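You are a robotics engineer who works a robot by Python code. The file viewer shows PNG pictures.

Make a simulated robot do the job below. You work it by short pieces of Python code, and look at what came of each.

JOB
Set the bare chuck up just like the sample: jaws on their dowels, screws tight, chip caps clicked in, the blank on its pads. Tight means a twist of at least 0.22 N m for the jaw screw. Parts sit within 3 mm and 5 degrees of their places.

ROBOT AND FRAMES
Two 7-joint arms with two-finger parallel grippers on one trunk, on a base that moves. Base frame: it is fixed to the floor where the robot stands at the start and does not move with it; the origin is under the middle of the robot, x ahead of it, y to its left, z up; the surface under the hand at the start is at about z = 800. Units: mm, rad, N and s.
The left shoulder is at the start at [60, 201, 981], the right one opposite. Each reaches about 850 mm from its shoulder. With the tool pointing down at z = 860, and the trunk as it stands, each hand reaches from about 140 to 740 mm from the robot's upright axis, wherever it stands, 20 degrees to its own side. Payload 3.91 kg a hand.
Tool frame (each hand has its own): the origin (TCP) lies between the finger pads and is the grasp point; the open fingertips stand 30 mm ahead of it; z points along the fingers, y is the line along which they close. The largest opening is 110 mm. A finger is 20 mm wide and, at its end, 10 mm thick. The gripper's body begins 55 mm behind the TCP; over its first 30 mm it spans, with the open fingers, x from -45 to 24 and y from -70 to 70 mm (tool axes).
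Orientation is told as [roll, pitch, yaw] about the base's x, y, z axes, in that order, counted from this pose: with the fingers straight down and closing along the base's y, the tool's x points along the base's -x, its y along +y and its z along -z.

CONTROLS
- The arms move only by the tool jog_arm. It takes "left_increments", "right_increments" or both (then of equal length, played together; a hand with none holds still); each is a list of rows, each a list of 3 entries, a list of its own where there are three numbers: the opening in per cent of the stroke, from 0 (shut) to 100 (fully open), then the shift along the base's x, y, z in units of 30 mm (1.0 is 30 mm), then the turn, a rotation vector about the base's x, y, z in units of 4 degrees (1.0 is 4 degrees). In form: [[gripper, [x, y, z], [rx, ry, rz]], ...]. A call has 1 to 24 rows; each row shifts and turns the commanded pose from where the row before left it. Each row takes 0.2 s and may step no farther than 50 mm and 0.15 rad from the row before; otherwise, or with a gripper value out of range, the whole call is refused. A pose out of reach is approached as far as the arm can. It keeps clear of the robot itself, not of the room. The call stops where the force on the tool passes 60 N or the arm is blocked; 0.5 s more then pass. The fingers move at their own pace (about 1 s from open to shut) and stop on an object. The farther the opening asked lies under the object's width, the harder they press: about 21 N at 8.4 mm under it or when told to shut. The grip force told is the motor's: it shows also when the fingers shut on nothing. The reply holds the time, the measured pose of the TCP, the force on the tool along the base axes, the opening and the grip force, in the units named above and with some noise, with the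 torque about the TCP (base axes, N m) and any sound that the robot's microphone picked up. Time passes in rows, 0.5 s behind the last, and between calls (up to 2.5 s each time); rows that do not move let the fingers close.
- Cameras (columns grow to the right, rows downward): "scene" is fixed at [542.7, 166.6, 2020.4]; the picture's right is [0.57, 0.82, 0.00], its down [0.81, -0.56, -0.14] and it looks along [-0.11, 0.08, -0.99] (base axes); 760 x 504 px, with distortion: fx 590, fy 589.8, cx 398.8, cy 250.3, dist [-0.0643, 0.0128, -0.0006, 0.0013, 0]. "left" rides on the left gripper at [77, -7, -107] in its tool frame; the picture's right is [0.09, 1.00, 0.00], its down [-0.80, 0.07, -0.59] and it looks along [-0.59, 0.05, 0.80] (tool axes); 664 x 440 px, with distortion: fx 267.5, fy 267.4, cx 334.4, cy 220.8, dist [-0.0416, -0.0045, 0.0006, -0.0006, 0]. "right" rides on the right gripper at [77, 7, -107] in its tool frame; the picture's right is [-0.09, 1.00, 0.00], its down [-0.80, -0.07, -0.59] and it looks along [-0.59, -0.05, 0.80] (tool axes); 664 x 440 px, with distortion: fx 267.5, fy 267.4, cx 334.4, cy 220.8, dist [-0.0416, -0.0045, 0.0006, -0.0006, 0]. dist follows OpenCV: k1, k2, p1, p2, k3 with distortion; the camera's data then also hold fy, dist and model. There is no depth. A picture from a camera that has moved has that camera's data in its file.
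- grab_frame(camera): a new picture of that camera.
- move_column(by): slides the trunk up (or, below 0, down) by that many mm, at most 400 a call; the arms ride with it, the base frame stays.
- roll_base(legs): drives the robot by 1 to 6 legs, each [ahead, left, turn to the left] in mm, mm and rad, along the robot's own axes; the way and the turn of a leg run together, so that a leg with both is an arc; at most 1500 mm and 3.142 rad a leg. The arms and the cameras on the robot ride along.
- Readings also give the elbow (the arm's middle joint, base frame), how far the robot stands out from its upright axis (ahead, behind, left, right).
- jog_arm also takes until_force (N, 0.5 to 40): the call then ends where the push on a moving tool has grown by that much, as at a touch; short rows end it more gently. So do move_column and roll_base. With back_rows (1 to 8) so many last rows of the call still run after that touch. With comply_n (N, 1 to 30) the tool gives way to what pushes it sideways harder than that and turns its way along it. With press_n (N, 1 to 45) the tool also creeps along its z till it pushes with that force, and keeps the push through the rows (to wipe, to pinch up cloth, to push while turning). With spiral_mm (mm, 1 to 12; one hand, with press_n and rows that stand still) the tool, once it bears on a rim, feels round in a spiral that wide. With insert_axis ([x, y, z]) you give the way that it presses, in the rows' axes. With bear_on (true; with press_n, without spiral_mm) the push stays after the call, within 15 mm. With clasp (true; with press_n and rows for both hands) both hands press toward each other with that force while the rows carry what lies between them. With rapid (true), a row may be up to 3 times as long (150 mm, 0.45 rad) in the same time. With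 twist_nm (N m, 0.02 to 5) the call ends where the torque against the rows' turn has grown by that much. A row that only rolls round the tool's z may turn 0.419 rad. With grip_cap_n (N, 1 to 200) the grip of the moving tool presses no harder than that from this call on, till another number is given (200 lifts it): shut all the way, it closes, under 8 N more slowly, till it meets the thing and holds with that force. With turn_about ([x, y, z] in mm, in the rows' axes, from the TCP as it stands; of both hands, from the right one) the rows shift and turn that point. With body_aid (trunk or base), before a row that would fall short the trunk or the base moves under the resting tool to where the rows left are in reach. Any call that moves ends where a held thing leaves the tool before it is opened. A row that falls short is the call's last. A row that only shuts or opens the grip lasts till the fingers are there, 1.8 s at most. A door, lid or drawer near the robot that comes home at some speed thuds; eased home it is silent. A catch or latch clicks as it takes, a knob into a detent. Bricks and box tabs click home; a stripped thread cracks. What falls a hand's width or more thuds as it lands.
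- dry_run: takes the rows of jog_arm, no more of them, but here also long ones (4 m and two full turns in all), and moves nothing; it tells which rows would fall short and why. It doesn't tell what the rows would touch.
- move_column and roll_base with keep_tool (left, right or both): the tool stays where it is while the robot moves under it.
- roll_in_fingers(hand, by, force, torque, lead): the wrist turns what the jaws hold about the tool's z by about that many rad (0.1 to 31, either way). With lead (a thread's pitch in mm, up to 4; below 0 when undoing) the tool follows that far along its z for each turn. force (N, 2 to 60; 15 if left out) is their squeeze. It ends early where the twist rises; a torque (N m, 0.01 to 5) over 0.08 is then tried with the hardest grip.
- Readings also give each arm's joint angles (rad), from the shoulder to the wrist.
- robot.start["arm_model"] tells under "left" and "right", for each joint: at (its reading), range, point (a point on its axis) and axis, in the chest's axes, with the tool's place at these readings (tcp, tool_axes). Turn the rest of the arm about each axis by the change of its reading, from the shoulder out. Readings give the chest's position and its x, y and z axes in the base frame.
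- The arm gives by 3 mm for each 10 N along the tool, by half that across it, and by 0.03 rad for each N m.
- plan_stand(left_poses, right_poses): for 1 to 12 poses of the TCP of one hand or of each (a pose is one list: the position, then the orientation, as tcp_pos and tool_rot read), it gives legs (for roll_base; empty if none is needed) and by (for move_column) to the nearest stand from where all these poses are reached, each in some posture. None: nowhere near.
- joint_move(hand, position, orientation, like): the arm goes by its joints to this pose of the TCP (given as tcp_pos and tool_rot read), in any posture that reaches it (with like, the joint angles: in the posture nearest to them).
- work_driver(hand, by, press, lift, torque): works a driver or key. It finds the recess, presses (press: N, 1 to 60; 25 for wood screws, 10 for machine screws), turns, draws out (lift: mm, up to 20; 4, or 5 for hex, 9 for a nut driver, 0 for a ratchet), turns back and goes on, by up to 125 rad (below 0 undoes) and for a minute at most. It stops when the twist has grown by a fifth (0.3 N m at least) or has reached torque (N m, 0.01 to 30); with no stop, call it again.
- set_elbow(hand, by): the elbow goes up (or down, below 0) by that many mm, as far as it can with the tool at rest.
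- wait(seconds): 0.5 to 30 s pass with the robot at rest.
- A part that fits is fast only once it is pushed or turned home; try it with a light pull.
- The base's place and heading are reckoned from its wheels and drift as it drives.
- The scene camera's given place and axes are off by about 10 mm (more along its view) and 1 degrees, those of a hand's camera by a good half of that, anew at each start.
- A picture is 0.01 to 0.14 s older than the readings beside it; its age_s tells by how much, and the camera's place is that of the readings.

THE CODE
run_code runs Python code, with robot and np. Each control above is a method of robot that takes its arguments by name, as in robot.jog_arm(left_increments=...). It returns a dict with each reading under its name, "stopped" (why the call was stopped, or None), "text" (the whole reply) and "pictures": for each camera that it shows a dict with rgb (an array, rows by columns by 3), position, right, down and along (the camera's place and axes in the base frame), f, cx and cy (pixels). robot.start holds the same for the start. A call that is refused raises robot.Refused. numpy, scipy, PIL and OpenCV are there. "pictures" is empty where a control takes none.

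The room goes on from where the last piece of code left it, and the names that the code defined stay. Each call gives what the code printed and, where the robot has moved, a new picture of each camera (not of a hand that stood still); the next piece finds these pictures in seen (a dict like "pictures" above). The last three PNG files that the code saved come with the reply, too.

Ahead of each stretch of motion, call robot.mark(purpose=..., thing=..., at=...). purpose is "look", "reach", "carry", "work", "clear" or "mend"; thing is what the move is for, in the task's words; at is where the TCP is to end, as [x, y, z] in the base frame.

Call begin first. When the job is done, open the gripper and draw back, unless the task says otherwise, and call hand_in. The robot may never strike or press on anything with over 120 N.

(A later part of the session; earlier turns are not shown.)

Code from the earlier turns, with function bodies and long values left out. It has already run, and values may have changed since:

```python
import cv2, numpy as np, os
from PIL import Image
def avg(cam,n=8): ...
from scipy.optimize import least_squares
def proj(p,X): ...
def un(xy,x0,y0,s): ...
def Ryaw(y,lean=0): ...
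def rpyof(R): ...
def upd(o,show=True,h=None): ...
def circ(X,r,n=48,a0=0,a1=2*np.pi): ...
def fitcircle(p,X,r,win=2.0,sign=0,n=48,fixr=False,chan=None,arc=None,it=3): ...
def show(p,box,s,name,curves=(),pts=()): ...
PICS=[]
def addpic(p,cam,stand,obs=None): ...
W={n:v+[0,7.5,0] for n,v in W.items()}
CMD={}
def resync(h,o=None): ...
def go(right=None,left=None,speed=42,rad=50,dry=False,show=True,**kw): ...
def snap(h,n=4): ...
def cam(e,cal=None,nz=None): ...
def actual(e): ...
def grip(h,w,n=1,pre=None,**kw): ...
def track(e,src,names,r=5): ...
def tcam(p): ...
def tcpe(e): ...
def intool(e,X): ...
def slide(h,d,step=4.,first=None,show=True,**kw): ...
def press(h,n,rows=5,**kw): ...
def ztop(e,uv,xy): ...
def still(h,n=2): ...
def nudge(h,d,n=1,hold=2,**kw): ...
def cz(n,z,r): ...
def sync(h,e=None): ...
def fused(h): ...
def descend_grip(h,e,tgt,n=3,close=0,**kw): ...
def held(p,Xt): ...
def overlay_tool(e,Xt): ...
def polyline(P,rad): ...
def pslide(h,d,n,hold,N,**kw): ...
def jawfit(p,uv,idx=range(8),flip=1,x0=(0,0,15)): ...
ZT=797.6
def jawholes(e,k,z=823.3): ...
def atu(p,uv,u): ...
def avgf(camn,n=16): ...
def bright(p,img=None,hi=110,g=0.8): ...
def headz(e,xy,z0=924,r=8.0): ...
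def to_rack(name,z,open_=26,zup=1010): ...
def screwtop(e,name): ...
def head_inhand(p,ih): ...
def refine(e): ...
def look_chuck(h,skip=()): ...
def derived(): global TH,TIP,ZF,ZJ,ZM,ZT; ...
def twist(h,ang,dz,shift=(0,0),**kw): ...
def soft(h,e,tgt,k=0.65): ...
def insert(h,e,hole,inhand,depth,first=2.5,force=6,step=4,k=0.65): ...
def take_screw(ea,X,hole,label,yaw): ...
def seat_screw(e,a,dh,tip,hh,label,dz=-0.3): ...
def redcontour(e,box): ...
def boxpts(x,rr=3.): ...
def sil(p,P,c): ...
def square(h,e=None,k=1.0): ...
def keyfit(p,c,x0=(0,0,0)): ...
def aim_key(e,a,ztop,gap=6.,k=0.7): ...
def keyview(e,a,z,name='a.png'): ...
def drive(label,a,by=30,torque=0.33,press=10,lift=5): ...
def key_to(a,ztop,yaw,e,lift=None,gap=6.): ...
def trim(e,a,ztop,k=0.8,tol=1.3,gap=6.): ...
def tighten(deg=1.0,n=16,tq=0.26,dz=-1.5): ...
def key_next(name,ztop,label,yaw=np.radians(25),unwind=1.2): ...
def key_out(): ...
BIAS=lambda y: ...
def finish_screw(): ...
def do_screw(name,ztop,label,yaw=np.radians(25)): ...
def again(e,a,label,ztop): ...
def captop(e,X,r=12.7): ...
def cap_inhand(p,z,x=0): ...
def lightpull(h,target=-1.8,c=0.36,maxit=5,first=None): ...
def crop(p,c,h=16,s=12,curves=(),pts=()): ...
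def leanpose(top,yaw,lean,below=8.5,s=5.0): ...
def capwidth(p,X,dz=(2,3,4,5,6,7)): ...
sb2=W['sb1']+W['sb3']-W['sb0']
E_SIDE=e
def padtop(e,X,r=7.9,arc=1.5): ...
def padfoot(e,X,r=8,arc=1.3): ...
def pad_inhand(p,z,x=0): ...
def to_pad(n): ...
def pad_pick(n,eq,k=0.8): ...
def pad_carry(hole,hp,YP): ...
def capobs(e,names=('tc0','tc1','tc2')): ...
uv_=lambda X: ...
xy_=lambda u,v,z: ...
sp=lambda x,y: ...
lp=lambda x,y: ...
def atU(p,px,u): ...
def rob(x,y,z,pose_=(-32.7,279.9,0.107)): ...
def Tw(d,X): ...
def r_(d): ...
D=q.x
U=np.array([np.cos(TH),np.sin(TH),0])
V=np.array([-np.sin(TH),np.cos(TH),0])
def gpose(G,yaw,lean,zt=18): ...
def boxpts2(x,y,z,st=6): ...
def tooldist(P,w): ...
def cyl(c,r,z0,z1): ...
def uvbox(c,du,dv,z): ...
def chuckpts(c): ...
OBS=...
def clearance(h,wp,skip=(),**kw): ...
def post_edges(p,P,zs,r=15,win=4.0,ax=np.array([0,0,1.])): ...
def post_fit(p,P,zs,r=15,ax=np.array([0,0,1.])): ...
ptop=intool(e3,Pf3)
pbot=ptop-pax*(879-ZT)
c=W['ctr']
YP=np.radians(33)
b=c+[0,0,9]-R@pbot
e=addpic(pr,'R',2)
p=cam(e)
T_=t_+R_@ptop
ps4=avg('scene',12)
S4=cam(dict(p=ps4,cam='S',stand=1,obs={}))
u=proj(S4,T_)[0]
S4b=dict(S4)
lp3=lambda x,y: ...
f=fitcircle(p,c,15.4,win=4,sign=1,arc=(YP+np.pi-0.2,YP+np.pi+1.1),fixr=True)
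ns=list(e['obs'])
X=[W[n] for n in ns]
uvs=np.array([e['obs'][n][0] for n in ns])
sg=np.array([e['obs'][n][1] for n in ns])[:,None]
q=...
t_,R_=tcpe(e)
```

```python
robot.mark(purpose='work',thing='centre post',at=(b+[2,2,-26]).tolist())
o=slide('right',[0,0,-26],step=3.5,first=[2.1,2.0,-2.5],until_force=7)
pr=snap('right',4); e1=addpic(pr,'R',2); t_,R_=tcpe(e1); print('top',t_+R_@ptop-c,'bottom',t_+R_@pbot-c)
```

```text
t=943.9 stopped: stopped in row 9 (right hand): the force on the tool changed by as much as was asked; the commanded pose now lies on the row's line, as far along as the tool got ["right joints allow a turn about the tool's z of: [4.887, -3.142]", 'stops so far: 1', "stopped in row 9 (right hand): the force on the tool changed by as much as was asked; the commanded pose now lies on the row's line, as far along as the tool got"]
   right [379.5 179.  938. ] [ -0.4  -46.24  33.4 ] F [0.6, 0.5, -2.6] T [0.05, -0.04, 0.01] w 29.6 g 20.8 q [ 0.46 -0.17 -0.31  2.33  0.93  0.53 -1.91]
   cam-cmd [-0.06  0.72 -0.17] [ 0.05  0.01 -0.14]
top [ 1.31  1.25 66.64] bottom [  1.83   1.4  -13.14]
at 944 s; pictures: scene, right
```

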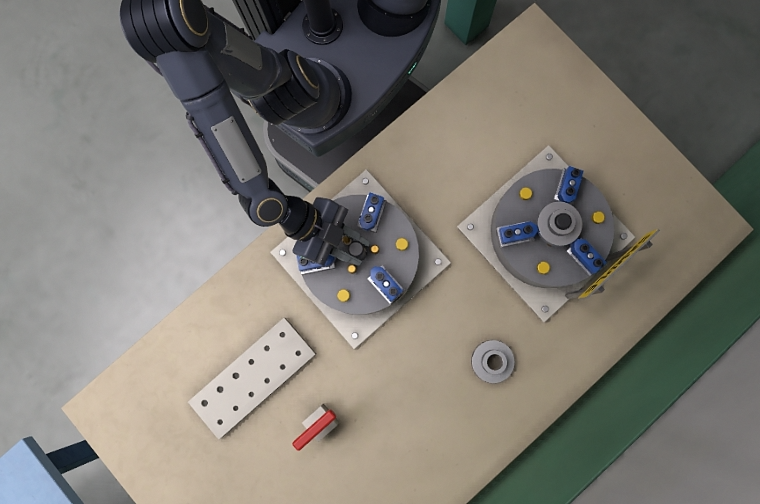

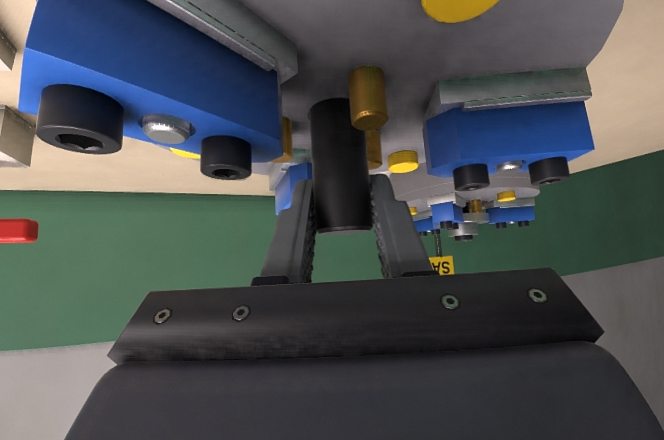

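```python
x=[k for k in PICS if k['cam']=='R' and k['stand']==1 and 'ctr' in k['obs']][-1]; p=cam(x); u=proj(p,c)[0]; print(tcpe(x)[0])
pb=dict(p); pb['rgb']=(255*(p['rgb']/255.)**0.6).astype(np.uint8)
show(pb,(u[0]-40,u[1]-45,u[0]+40,u[1]+35),10,'a.png',curves=[circ(c,15.4),circ(c-[0,0,14],15.4)])
PL=cam(E_SIDE); sc=W['spost'].copy(); sc[:2]=(W['sb0'][:2]+Tw(D,sb2)[:2])/2; print(sc,W['spost'],(W['sc0']+W['sc1']+W['sc2'])/3)
sc[:2]=((W['sc0']+W['sc1']+W['sc2'])/3)[:2]
show(PL,(564,220,664,340),9,'b.png',curves=[circ([sc[0],sc[1],ZF+66],14),circ([sc[0],sc[1],ZF+22],43),circ([sc[0],sc[1],ZF+36],43),circ([sc[0],sc[1],ZF+56],25)])
p=cam(e1); u=proj(p,sc)[0]
show(p,(410,185,540,255),9,'c.png',curves=[circ([sc[0],sc[1],ZF+66],14),circ([sc[0],sc[1],ZF+56],25),circ(W['sc0'],12)])
```

```text
[407.44 155.22 910.74]
[564.11 540.19 935.78] [564.74 540.3  935.78] [563.93 540.28 884.77]
at 944 s; pictures: a.png, b.png, c.png
```

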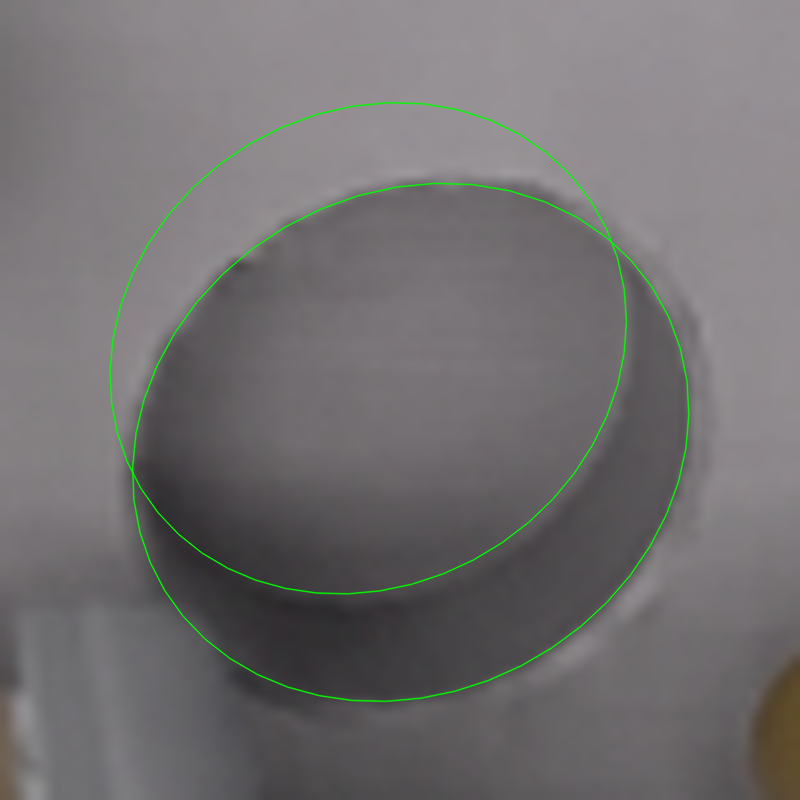

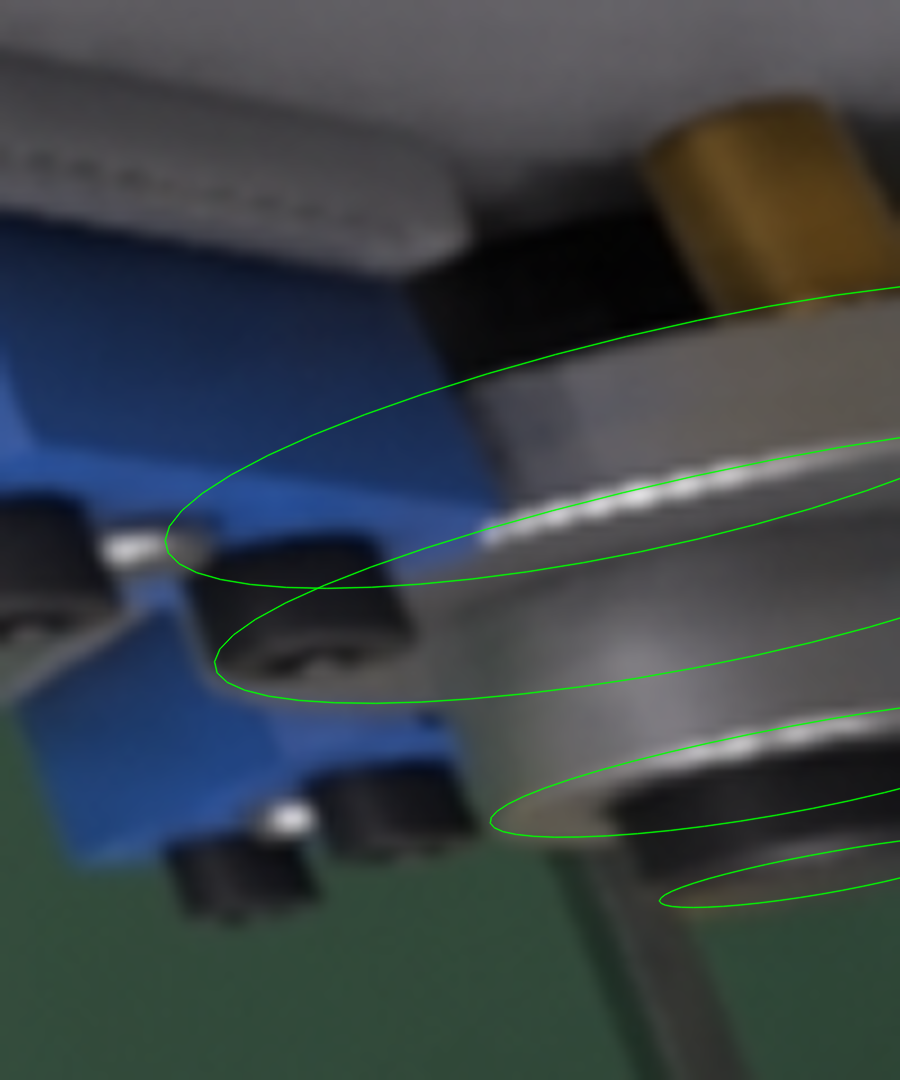

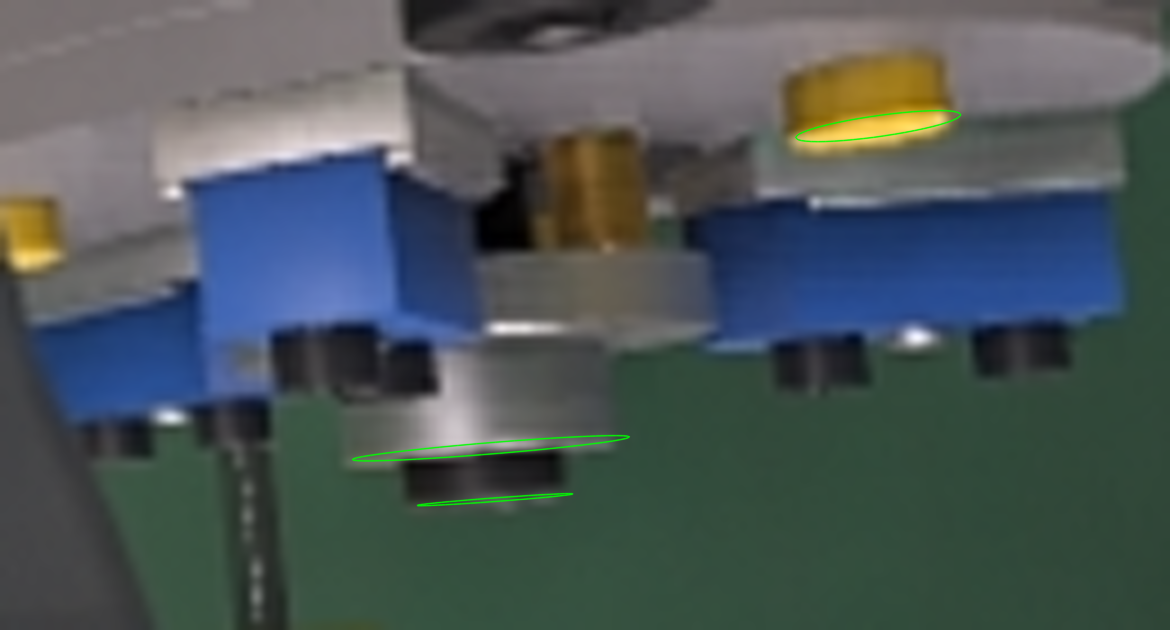

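```python
robot.mark(purpose='work',thing='centre post',at=[379.5,179,937.5])
o=pslide('right',[0,0,-1.5],1,4,8,insert_axis=[0,0,-1]); print(o['right_mean force'])
robot.mark(purpose='clear',thing='centre post',at=[385,180,1000])
o=grip('right',42,pre=np.array([0,0,3.0])); sync('right')
pr=snap('right',6); e5=addpic(pr,'R',2); p=cam(e5); Pp=post_fit(p,c+[0,0,66],np.arange(-30,-4,1.5)); print(Pp-c)
show(p,(260,60,430,250),5,'a.png',curves=[circ([*Pp[:2],ZF+66],15),circ([*Pp[:2],ZF],15)])
BL=W['blank'].copy(); BL[2]=ZT+34; YB,LB=np.radians(5),np.radians(12)
gB=leanpose(BL,YB,LB,below=17.5,s=9); print(gB)
t=CMD['right']['t']
wp=[(t[0]-4,t[1]-3,1000),(560,235,1010,np.radians(15),np.radians(22),76),(gB[0]-14,gB[1]-1,935,YB,LB),(gB[0]-7,gB[1],gB[2]+38)]
OBS['post']=cyl(c,15,880,940.5)
clearance('right',wp+[tuple(gB)],skip=('blank',),rad=40); go(right=wp+[tuple(gB)],dry=True,rad=40)
```

```text
t=945.0 stopped: None ["right joints allow a turn about the tool's z of: [5.061, -3.142]", 'stops so far: 1']
   right [379.3 179.  938. ] [ -0.57 -46.24  33.63] F [2.5, 0.6, 4.5] T [0.05, -0.03, 0.03] w 29.6 g 21.1 q [ 0.46 -0.17 -0.32  2.33  0.94  0.53 -1.92]
[1.61, 0.84, 5.26]
t=946.5 stopped: None ["right joints allow a turn about the tool's z of: [4.887, -3.142]", 'stops so far: 1']
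   right [380.  179.7 938.5] [  0.29 -46.18  33.06] F [0.4, -0.1, 1.2] T [-0.03, 0.02, -0.01] w 42.3 g 0.1 q [ 0.46 -0.17 -0.31  2.32  0.91  0.54 -1.89]
   cam-cmd [-0.5  -0.49  0.25] [ 0.03  0.02 -0.  ]
   n 35 rms 1.15 [380.32 178.38]
[-8.55 -6.43 66.  ]
[714.01 289.07 848.86]
14 {'sign': (121.7, 'wrist', 11), 'sample': (79.2, 'f1', 13), 'chuck': (6.3, 'f1', 0), 'key': (196.1, 'f2', 5), 'post': (5.9, 'f2', 0)}
14 rows; every row is in reach
at 947 s; pictures: scene, right, a.png
```

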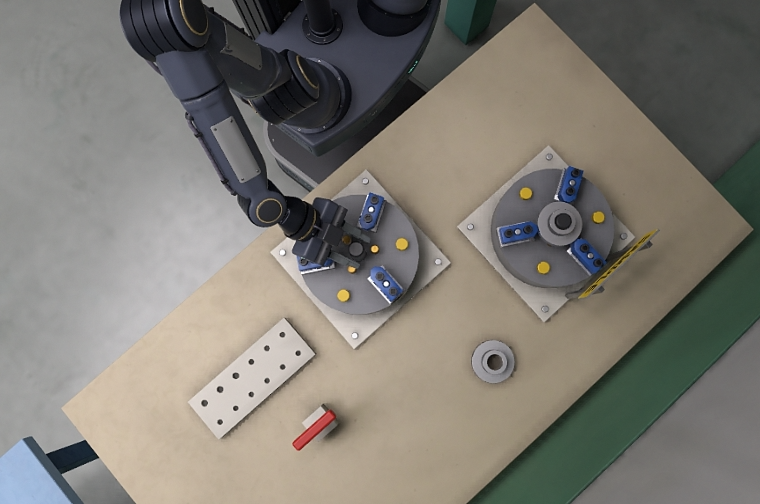

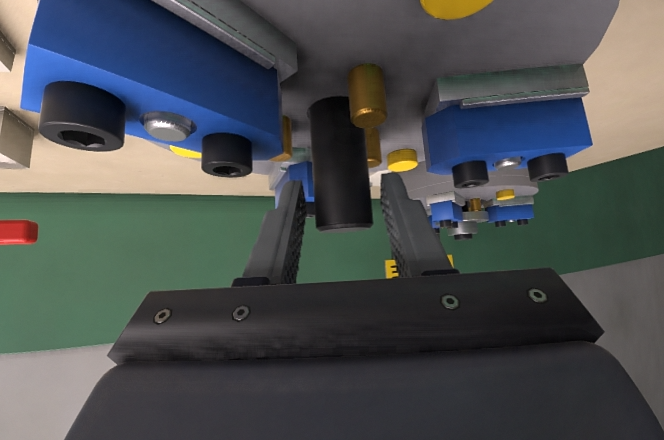

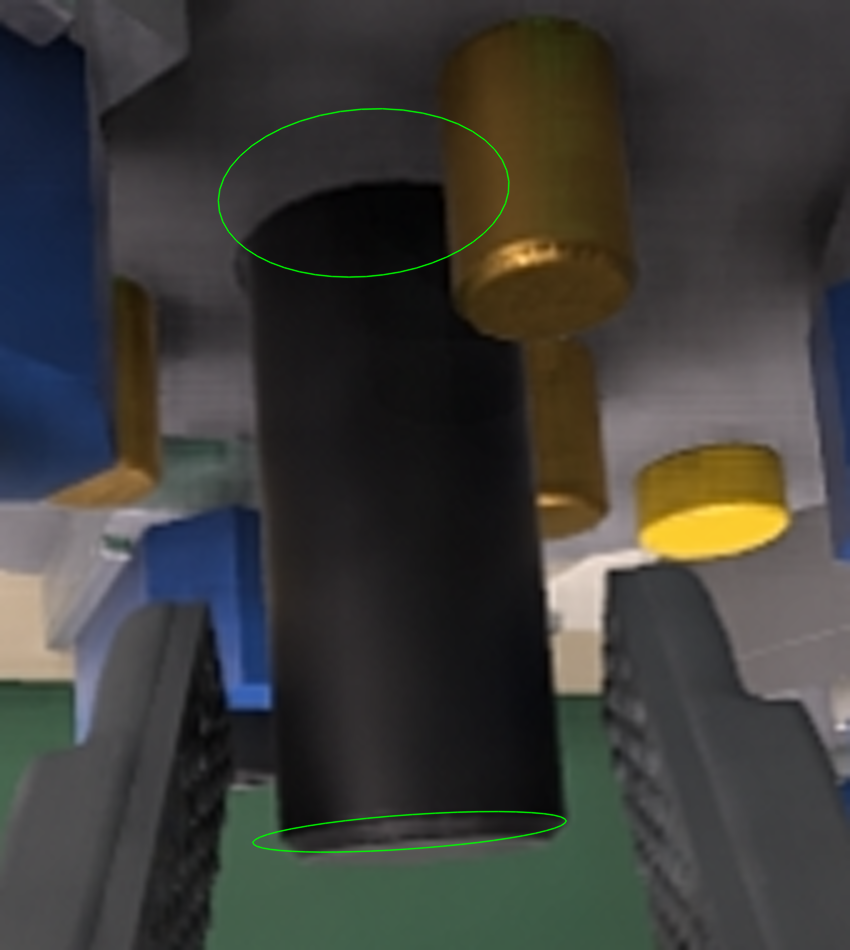

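```python
robot.mark(purpose='reach',thing='blank',at=gB.tolist())
go(right=wp,rad=35)
pr=snap('right',6); e=addpic(pr,'R',2); p=cam(e)
f=fitcircle(p,BL,15.8,win=6,sign=0); print(f)
u=proj(p,BL)[0]
show(p,(u[0]-100,u[1]-100,u[0]+100,u[1]+70),6,'a.png',curves=[circ(BL,15.8),circ(BL,25),circ(BL-[0,0,20],43),circ(BL-[0,0,34],43)])
```

```text
t=949.9 stopped: None ["right joints allow a turn about the tool's z of: [2.967, -3.316]", 'stops so far: 1']
   right [705.8 289.  885.5] [ -0.46 -11.69   5.27] F [-0.2, -0.1, 0.3] T [0.01, 0.0, -0.02] w 75.2 g 0.0 q [ 0.26  1.01  0.28  0.69 -0.64  1.24  0.2 ]
   meas-cmd [-1.21 -0.07 -1.36] [-0.47  0.27  0.18]
   cam-cmd [-2.34 -0.12 -1.9 ] [-0.59  0.11  0.05]
{'X': array([721.21, 289.96, 833.21]), 'r': np.float64(16.286190374783743), 'uv': array([342.05, 179.44]), 'rms': np.float64(0.1794169476424968), 'n': np.float64(0.8958333333333334)}
at 950 s; pictures: scene, right, a.png
```

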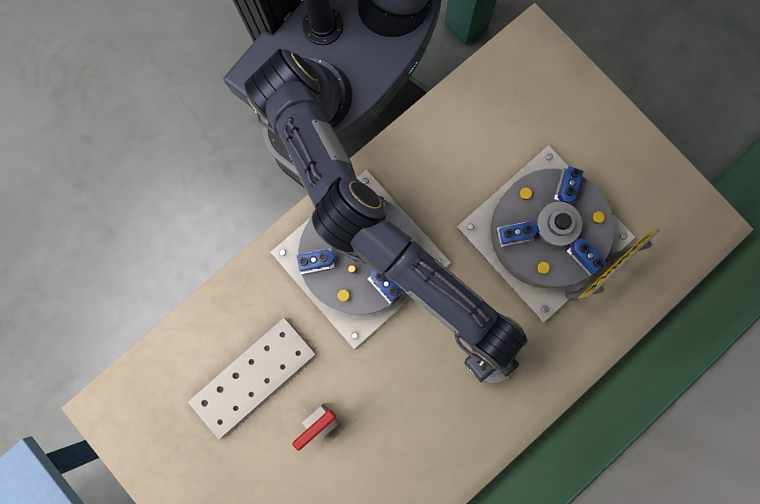

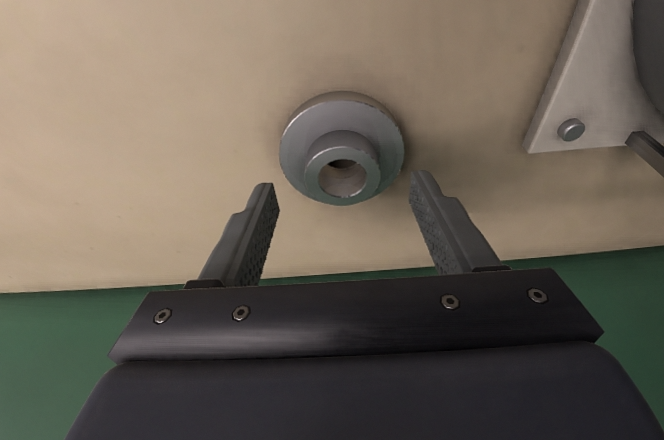

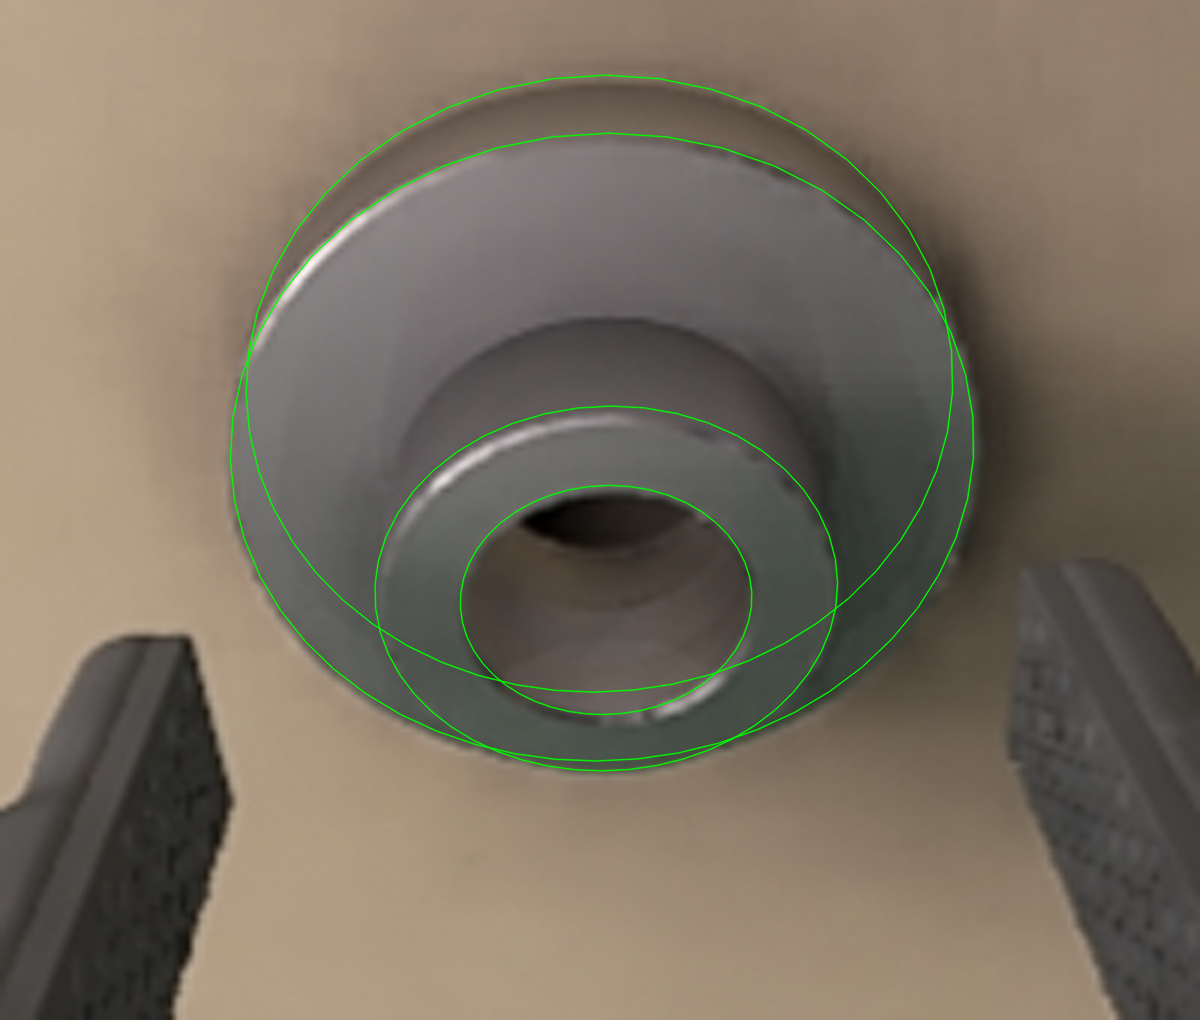

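```python
BL=np.array([721.1,289.9,BL[2]]); gB=leanpose(BL,YB,LB,below=17.0,s=9)
square('right',e); sync_t=tcpe(e)[0]; err=sync_t-CMD['right']['t']; tgt=gB-0.7*err; print(gB,err)
go(right=[tuple(tgt)],speed=13)
pr=snap('right',4); e2=addpic(pr,'R',2); t_,R_=tcpe(e2); f=fitcircle(cam(e2),BL,16.2,win=4,sign=0,fixr=True); print(t_-gB,f['X'],intool(e2,f['X']))
if abs(intool(e2,f['X'])[1])<3 and abs((t_-gB)[2])<2.5:
    o=grip('right',0)
    pr=snap('right',6); e3=addpic(pr,'R',2); p=cam(e3); f=fitcircle(p,BL,16.2,win=4,sign=0); print(f); t_,R_=tcpe(e3); print(np.degrees(rpyof(R_)))
    btop=intool(e3,f['X']); bax=np.array([0,0,1.])@R_; print(btop,bax)
    u=proj(p,BL)[0]; X=f['X']
    show(p,(u[0]-100,u[1]-120,u[0]+100,u[1]+50),6,'a.png',curves=[circ(X,16.2),circ(X,25),circ(X-[0,0,20],43),circ(X-[0,0,34],43)])
```

```text
[715.3  289.39 849.36] [-1.78 -0.09 -1.63]
t=951.3 stopped: None ["right joints allow a turn about the tool's z of: [2.967, -3.316]", 'stops so far: 1']
   right [716.6 288.7 851.7] [ -0.23 -12.03   5.16] F [0.1, -0.2, -0.2] T [-0.02, -0.01, 0.01] w 75.2 g 0.0 q [ 0.27  1.08  0.27  0.65 -0.63  1.2   0.19]
   meas-cmd [ 0.06 -0.76  1.21] [-0.22 -0.05  0.11]
   cam-cmd [-2.03 -0.1   1.58] [-0.09 -0.19  0.06]
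[ 0.26 -0.36  2.53] [721.4  289.83 833.21] [-1.85  0.34 19.49]
at 951 s; pictures: scene, right
```

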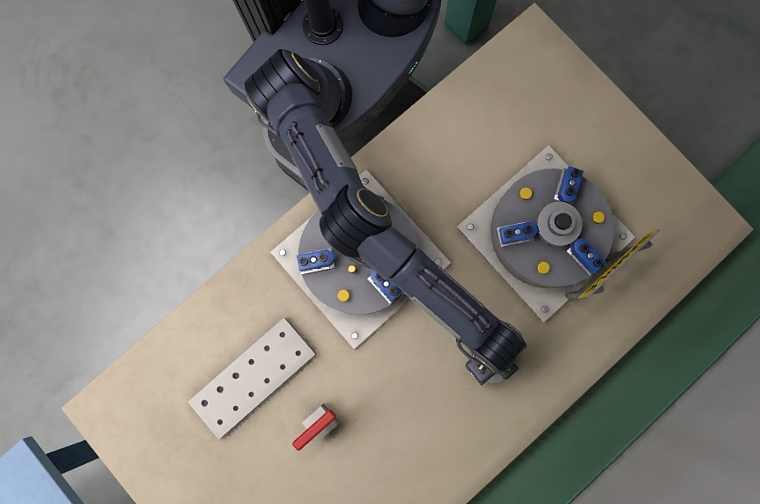

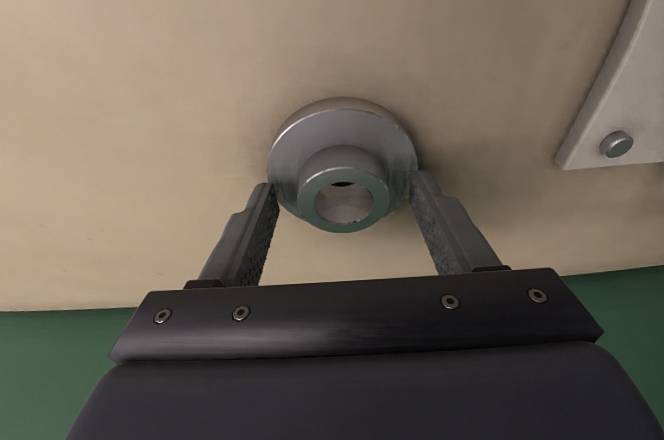

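```python
o=grip('right',0,pre=np.array([0,0,-2.0]))
pr=snap('right',6); e3=addpic(pr,'R',2); p=cam(e3); f=fitcircle(p,BL,16.2,win=4,sign=0); print(f); t_,R_=tcpe(e3); print(np.degrees(rpyof(R_)))
btop=intool(e3,f['X']); bax=np.array([0,0,1.])@R_; bbot=btop-34*bax; print(btop,bax)
u=proj(p,BL)[0]; X=f['X']
show(p,(u[0]-100,u[1]-100,u[0]+100,u[1]+70),6,'a.png',curves=[circ(X,16.2),circ(X,25),circ(X-[0,0,20],43),circ(X-[0,0,34],43)])
t=CMD['right']['t']; YB2=np.radians(7); R=Ryaw(YB2,LB); b=c+[0,0,66+9]-R@bbot; print(b)
wp=[(t[0]-3,t[1],905),(640,260,1030),(b[0]+10,b[1]+3,1035,YB2),tuple(b)]
go(right=wp+[(b[0],b[1],b[2]-54)],dry=True,rad=40)
```

```text
t=952.6 stopped: None ["right joints allow a turn about the tool's z of: [2.967, -3.316]", 'stops so far: 1']
   right [714.7 288.7 848.9] [ -0.06 -12.2    4.98] F [0.5, 0.9, -0.2] T [-0.26, 0.01, -0.01] w 49.5 g 20.7 q [ 0.27  1.08  0.27  0.66 -0.63  1.18  0.19]
   cam-cmd [-2.12  1.17  0.8 ] [-0.01 -0.26  0.02]
{'X': array([720.65, 290.71, 833.21]), 'r': np.float64(15.810603109428916), 'uv': array([344.04, 208.02]), 'rms': np.float64(0.7680463621598017), 'n': np.float64(0.8958333333333334)}
[ -0.04 -12.23   5.01]
[-2.66  0.52 16.83] [-0.21 -0.   -0.98]
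[383.02 183.55 999.14]
15 rows; every row is in reach
at 953 s; pictures: scene, right, a.png
```

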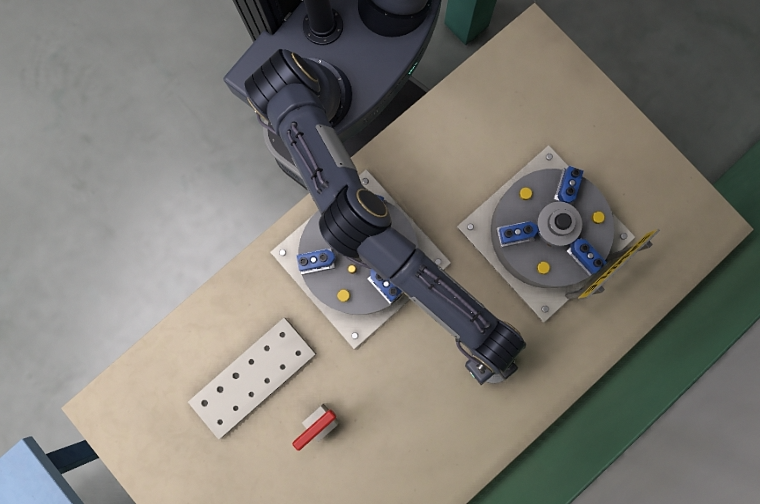

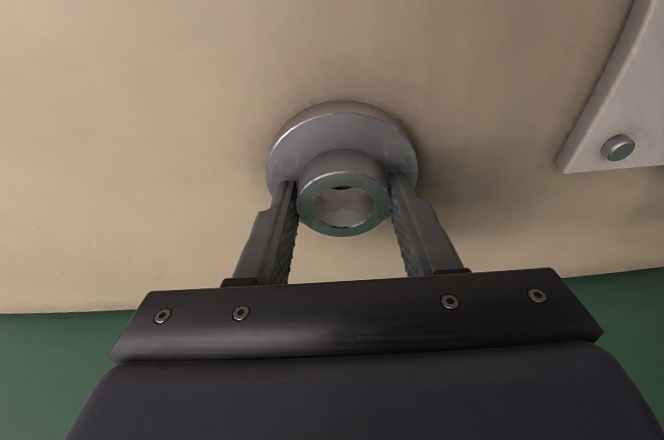

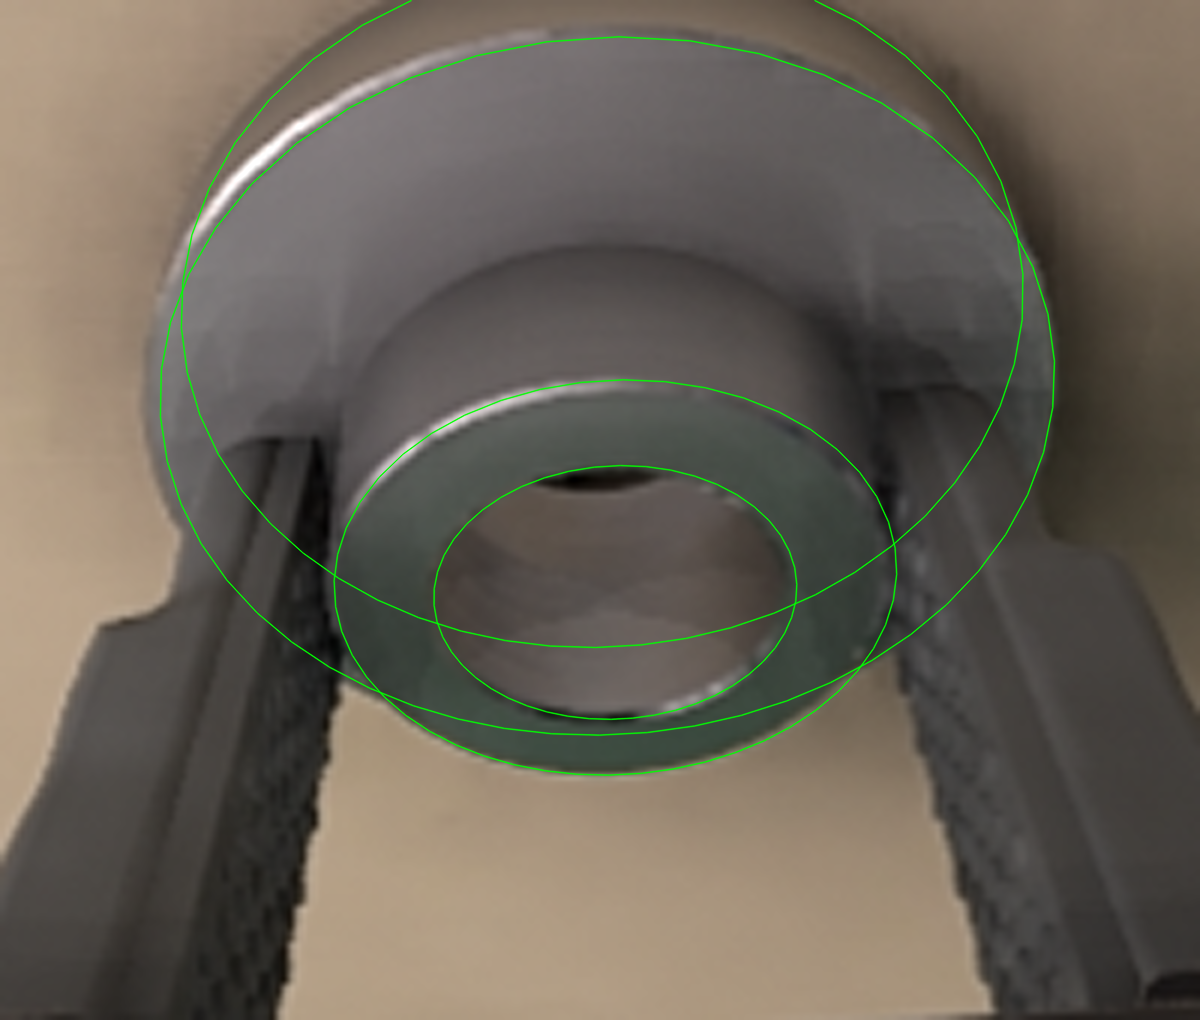

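```python
btop[1]=-0.1; bbot=btop-34*bax; b=c+[0,0,66+9]-R@bbot
wp=[(t[0]-3,t[1],905),(640,260,1030),(b[0]+10,b[1]+3,1035,YB2),tuple(b)]
robot.mark(purpose='carry',thing='blank',at=(b-[0,0,53]).tolist())
go(right=wp,rad=40,speed=34)
pr=snap('right',6); e=addpic(pr,'R',2); p=cam(e); t_,R_=tcpe(e); X=t_+R_@btop; print(X-c,R_@bax)
show(p,(130,0,550,260),3.5,'a.png',curves=[circ(X,16.2),circ(X,25),circ(X-[0,0,20],43),circ(X-[0,0,34],43),circ(c,15.4),circ(W['tc0']+[0,0,.6],12),circ(W['tp0'],8)]+[circ(W[n],7.7) for n in ['hAi','hAo','hBi','hBo']])
```

```text
t=956.4 stopped: None ["right joints allow a turn about the tool's z of: [4.189, -2.967]", 'stops so far: 1']
   right [ 382.7  182.5 1000.1] [  0.34 -11.8    6.53] F [-0.4, -0.3, -7.8] T [-0.01, 0.07, -0.01] w 49.5 g 20.8 q [ 0.56 -0.15  0.28  1.97 -0.31  1.02  0.01]
   meas-cmd [-0.24 -1.66  0.96] [ 0.31  0.24 -0.4 ]
   cam-cmd [-1.27 -1.14  1.93] [ 0.27  0.24 -0.41]
[ -0.68  -1.37 110.42] [ 0.01 -0.01  1.  ]
at 956 s; pictures: scene, right, a.png
```

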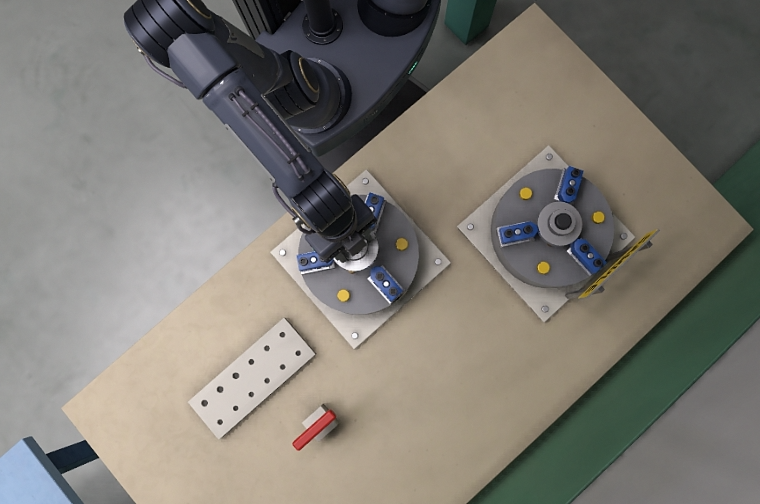

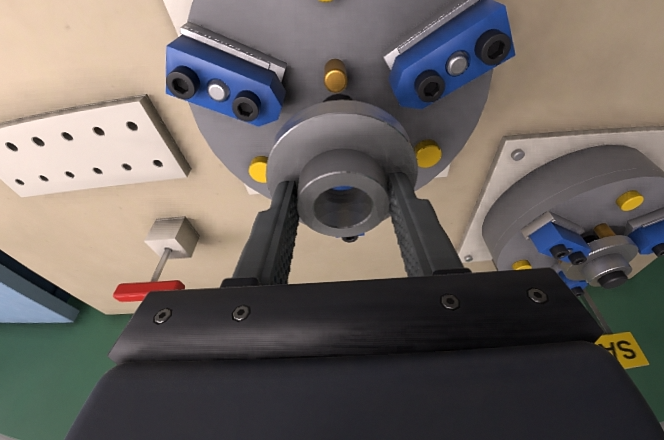

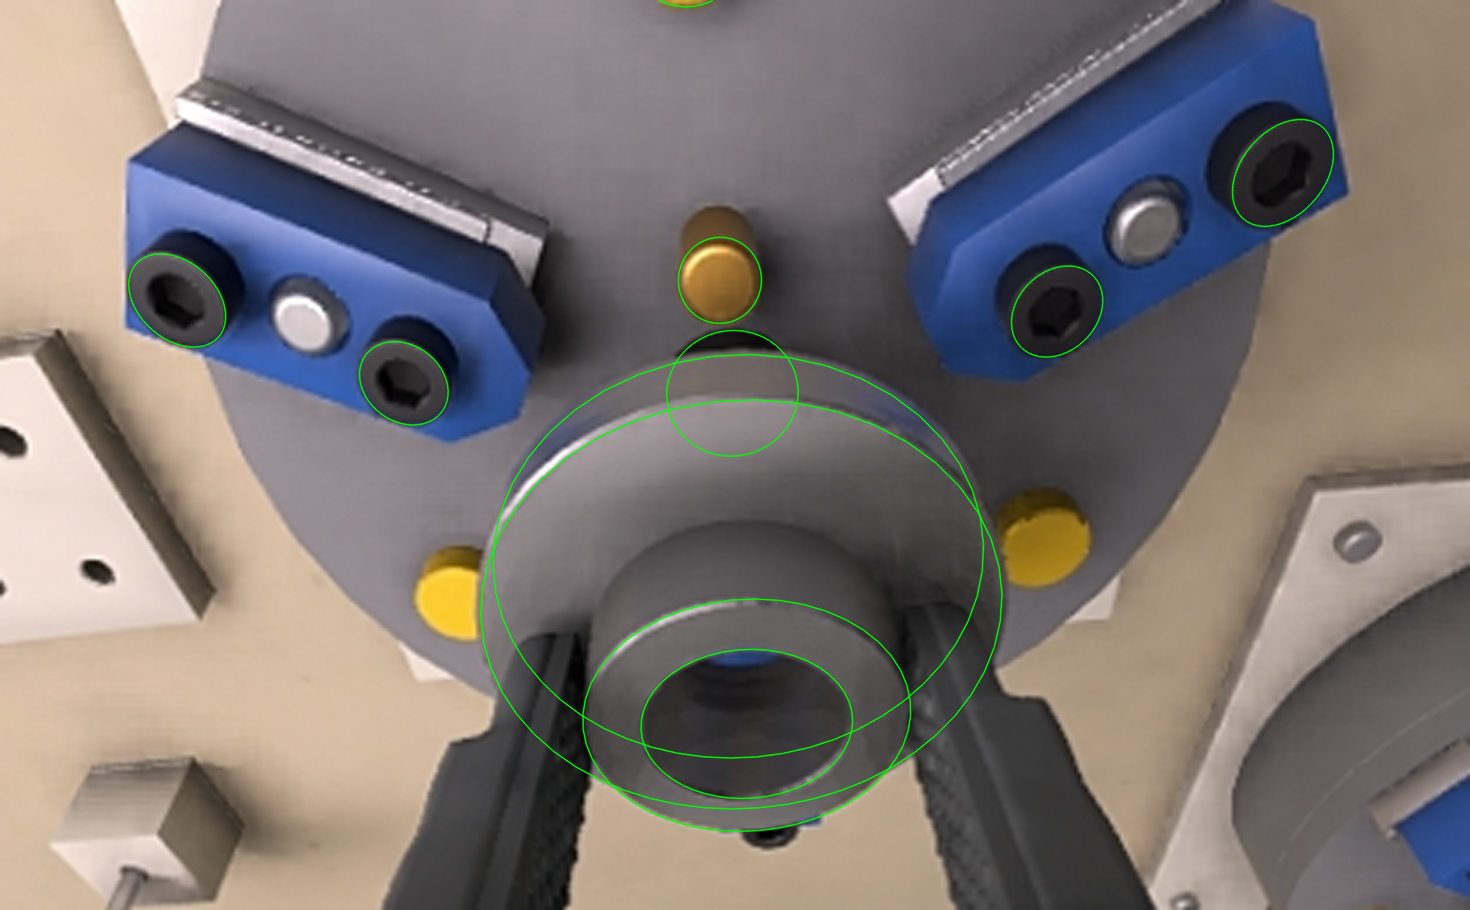

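```python
ps5=avg('scene',12); S5=cam(dict(p=ps5,cam='S',stand=1,obs={})); offs=[]
for n in ['tc1','tc2']:
    f=fitcircle(S5,W[n],12,win=2,sign=-1,chan=[.5,.5,-1],fixr=True); offs.append(f['X']-W[n])
print(offs)
Xf=X-[0,0,20]; u=proj(S5,Xf)[0]
for fr in (False,True):
    f=fitcircle(S5,Xf+np.mean(offs,0),43,win=2.5,sign=-1,arc=(np.radians(-75),np.radians(75)),fixr=fr); print(f['X']-c-np.mean(offs,0),f['r'],f['rms'],f['n'])
show(S5,(u[0]-40,u[1]-40,u[0]+40,u[1]+40),11,'a.png',curves=[circ(f['X'],43),circ(f['X']-[0,0,14],43)])
for n in ['hAi','hAo','hBi','hBo']:
    v=W[n]-p['position']; yw=np.arctan2(v[1],v[0]); f=fitcircle(p,W[n],7.7,win=2,sign=1,chan=[0,0,1],arc=(yw-1.5,yw+1.5),fixr=True); print(n,(f['X']-W[n]).round(2),round(f['rms'],2))
f=fitcircle(p,X-[0,0,34],43,win=3,sign=0,arc=(YB2+np.pi-1.2,YB2+np.pi+1.2),fixr=False); print('flange foot',f['X']-c,f['r'],f['rms'],f['n'])
f=fitcircle(p,X,25,win=2.5,sign=0,arc=(YB2-.7,YB2+.7),fixr=True); print('hub far edge',f['X']-c,f['r'],f['rms'],f['n'])
f=fitcircle(p,X,16,win=2.5,sign=1); print('bore',f['X']-c,f['r'],f['rms'],f['n'])
```

```text
[array([-1.4, -0.6,  0. ]), array([-1.44, -0.95,  0.  ])]
[-0.54 -0.72 90.42] 43.415389295245205 0.11200237012194926 0.9791666666666666
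[-0.03 -0.74 90.42] 43 0.13705629516822843 0.9791666666666666
hAi [ 0.26 -0.39  0.  ] 0.3
hAo [ 0.22 -0.54  0.  ] 0.41
hBi [0.33 0.12 0.  ] 0.33
hBo [0.35 0.11 0.  ] 0.44
flange foot [-0.36 -1.21 76.42] 44.04619307933992 0.2761037004899299 0.9375
hub far edge [ -1.04  -1.36 110.42] 25 0.6224290343125025 0.8958333333333334
bore [ -0.4   -1.65 110.42] 16.054103627135287 0.8407221803604146 0.9791666666666666
at 956 s; pictures: a.png
```

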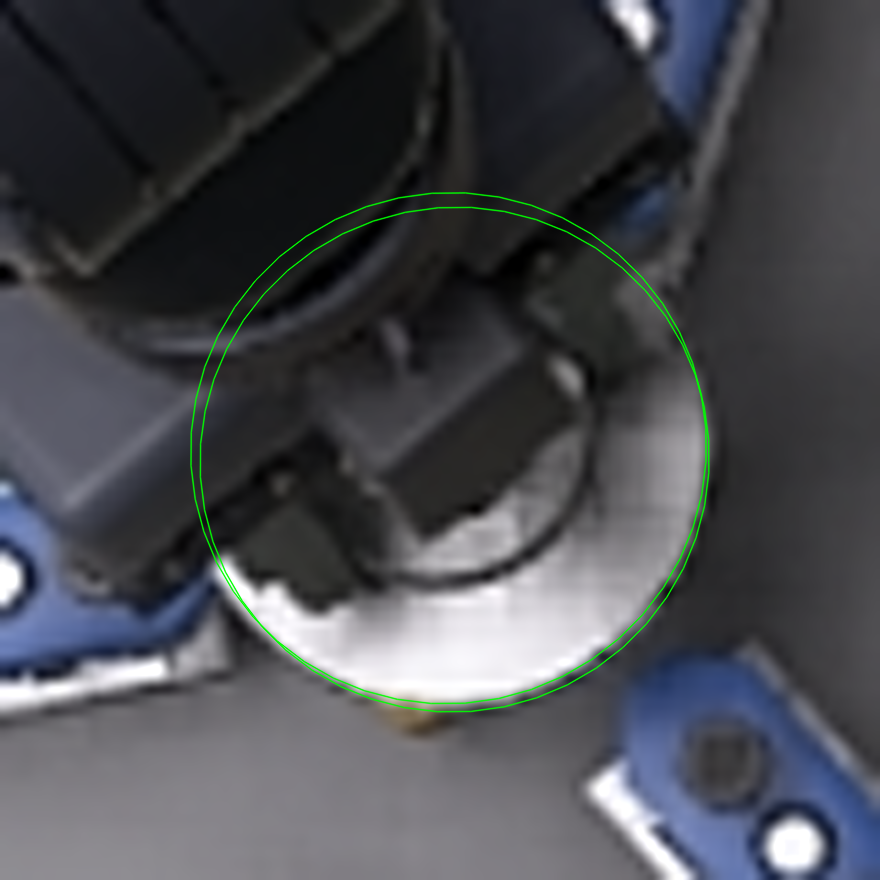

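```python
robot.mark(purpose='work',thing='blank',at=(b-[0,0,53]).tolist())
gg=CMD['right']['g']; rows=[[gg,[0.5/30,1.0/30,-3/30],[-0.25/4,-0.4/4,0]]]+[[gg,[0,0,-3.6/30],[0,0,0]]]*15
o=upd(robot.jog_arm(right_increments=rows,until_force=7),True,'right'); resync('right')
pr=snap('right',6); e1=addpic(pr,'R',2); t_,R_=tcpe(e1); print('hub top',t_+R_@btop-c,'foot',t_+R_@bbot-c)
```

```text
t=960.3 stopped: stopped in row 16 (right hand): the force on the tool changed by as much as was asked; the commanded pose now lies on the row's line, as far along as the tool got ["right joints allow a turn about the tool's z of: [2.967, -2.967]", 'stops so far: 1', "stopped in row 16 (right hand): the force on the tool changed by as much as was asked; the commanded pose now lies on the row's line, as far along as the tool got"]
   right [383.2 184.5 945.6] [ -0.11 -12.15   6.93] F [0.5, 0.1, -7.0] T [-0.04, 0.03, -0.01] w 49.5 g 20.5 q [ 0.58 -0.07  0.26  2.08 -0.38  0.83  0.06]
   cam-cmd [-0.49 -0.14  1.66] [-0.14 -0.03 -0.08]
hub top [ 0.2  0.2 56.3] foot [ 0.17  0.11 22.3 ]
at 960 s; pictures: scene, right
```

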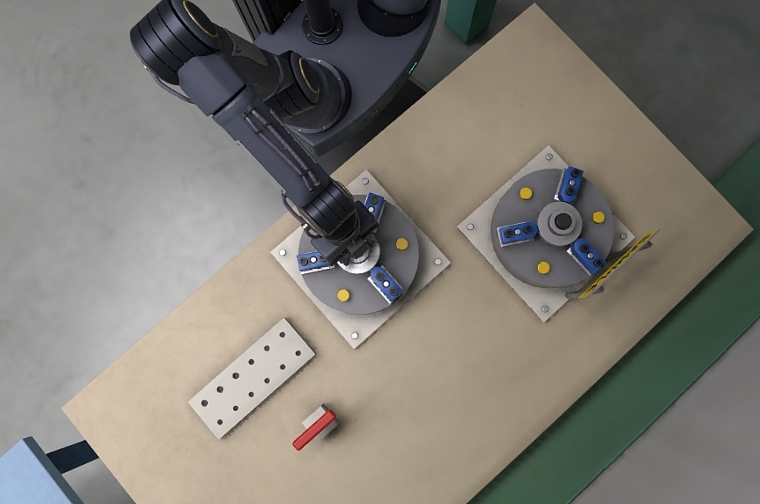

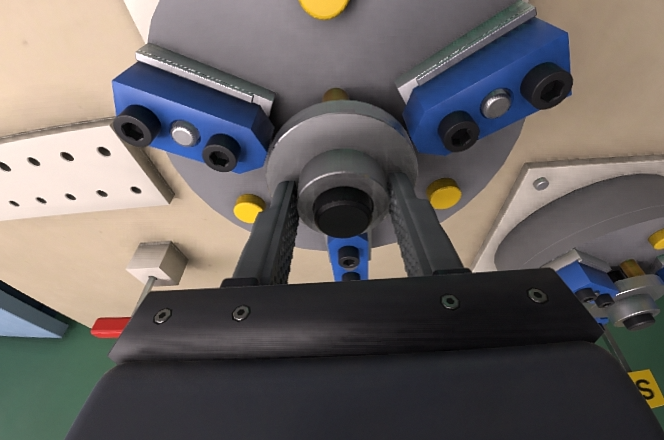

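```python
o=nudge('right',[0,0,-4.5],n=2,hold=3); print(o['right_mean force'])
pr=snap('right',6); e1=addpic(pr,'R',2); t_,R_=tcpe(e1); print('hub top',t_+R_@btop-c,'foot',t_+R_@bbot-c)
```

```text
t=961.4 stopped: None ["right joints allow a turn about the tool's z of: [2.967, -2.967]", 'stops so far: 1']
   right [383.7 184.7 945.5] [  0.   -12.15   6.93] F [-1.6, -1.4, -0.3] T [0.13, 0.07, 0.04] w 49.5 g 20.9 q [ 0.58 -0.07  0.26  2.08 -0.38  0.83  0.06]
[-2.36, -1.46, 0.02]
   cam-cmd [-0.93  0.24  5.76] [ 0.08 -0.14  0.  ]
hub top [ 0.25  0.54 56.06] foot [ 0.24  0.55 22.06]
at 961 s; pictures: scene
```

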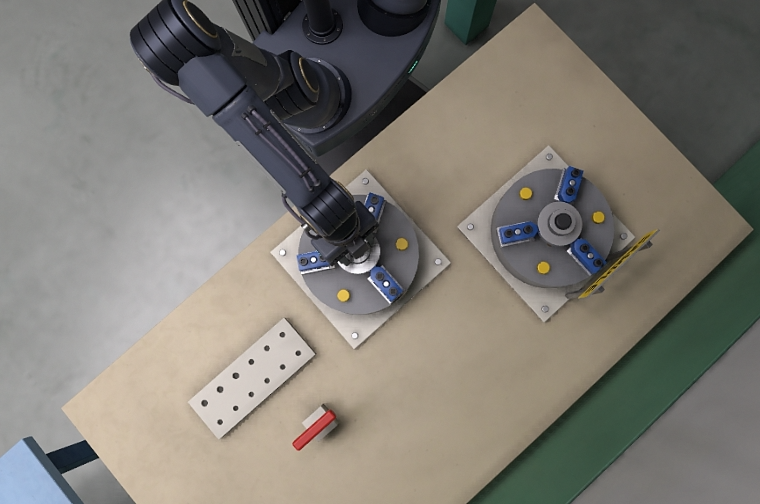

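```python
robot.mark(purpose='clear',thing='blank',at=[340,-10,1050])
o=grip('right',61); sync('right'); t=CMD['right']['t']
pr=snap('right',6); e6=addpic(pr,'R',2)
wp=[(t[0]-3,t[1],1030),(340,-10,1050,np.radians(25),np.radians(12),80)]
OBS['post']=cyl(c,25,912,931); clearance('right',wp,rad=40); go(right=wp,dry=True,rad=40)
go(right=wp,rad=40)
pr=snap('right',8); e7=addpic(pr,'R',2)
ps6=avg('scene',12); S6=cam(dict(p=ps6,cam='S',stand=1,obs={}))
def rect(p,cc,z,half=140,s=3):
    g=(np.arange(2*half*s)+.5)/s-half; A,B=np.meshgrid(g,g); P=np.array([cc[0],cc[1],z])-B.ravel()[:,None]*U-A.ravel()[:,None]*V; u=proj(p,P).astype(np.float32).reshape(len(g),len(g),2)
    return cv2.remap(p['rgb'],u[...,0],u[...,1],cv2.INTER_CUBIC)
Image.fromarray(np.hstack([rect(S6,sc+[-1.4,-.8,0],912),rect(S6,c+[-1.4,-.8,0],912)])).save('a.png')
p=cam(e6); X=c+[0,0,56]
show(p,(200,60,490,260),4.5,'b.png',curves=[circ(X,25),circ(X-[0,0,20],43.4),circ(X+[0,0,10],13)])
```

```text
t=963.0 stopped: None ["right joints allow a turn about the tool's z of: [2.967, -2.967]", 'stops so far: 1']
   right [384.9 184.7 945.7] [ -0.11 -12.03   6.93] F [0.2, 0.8, 0.2] T [0.01, -0.03, 0.04] w 60.9 g 0.0 q [ 0.58 -0.07  0.26  2.08 -0.39  0.83  0.07]
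   cam-cmd [-0.52  0.58  0.06] [-0.06 -0.12 -0.01]
9 {'sign': (359.2, 'body', 0), 'sample': (200.4, 'f1', 0), 'blank': (307.8, 'f1', 0), 'chuck': (4.6, 'f2', 0), 'key': (191.0, 'f2', 7), 'post': (4.5, 'f2', 0)}
9 rows; every row is in reach
t=966.0 stopped: None ["right joints allow a turn about the tool's z of: [4.189, -1.92]", 'stops so far: 1']
   right [ 336.8   -9.6 1046.2] [ -0.11 -12.66  24.98] F [0.5, -0.6, -0.2] T [-0.01, 0.04, -0.03] w 79.8 g 0.0 q [ 0.63 -0.17 -0.3   1.64 -0.06  1.26 -1.09]
   meas-cmd [-3.2  0.4 -3.8] [ 0.18 -0.65 -0.04]
   cam-cmd [-3.95  0.31 -3.69] [ 0.18 -0.59 -0.2 ]
at 966 s; pictures: scene, right, a.png, b.png
```

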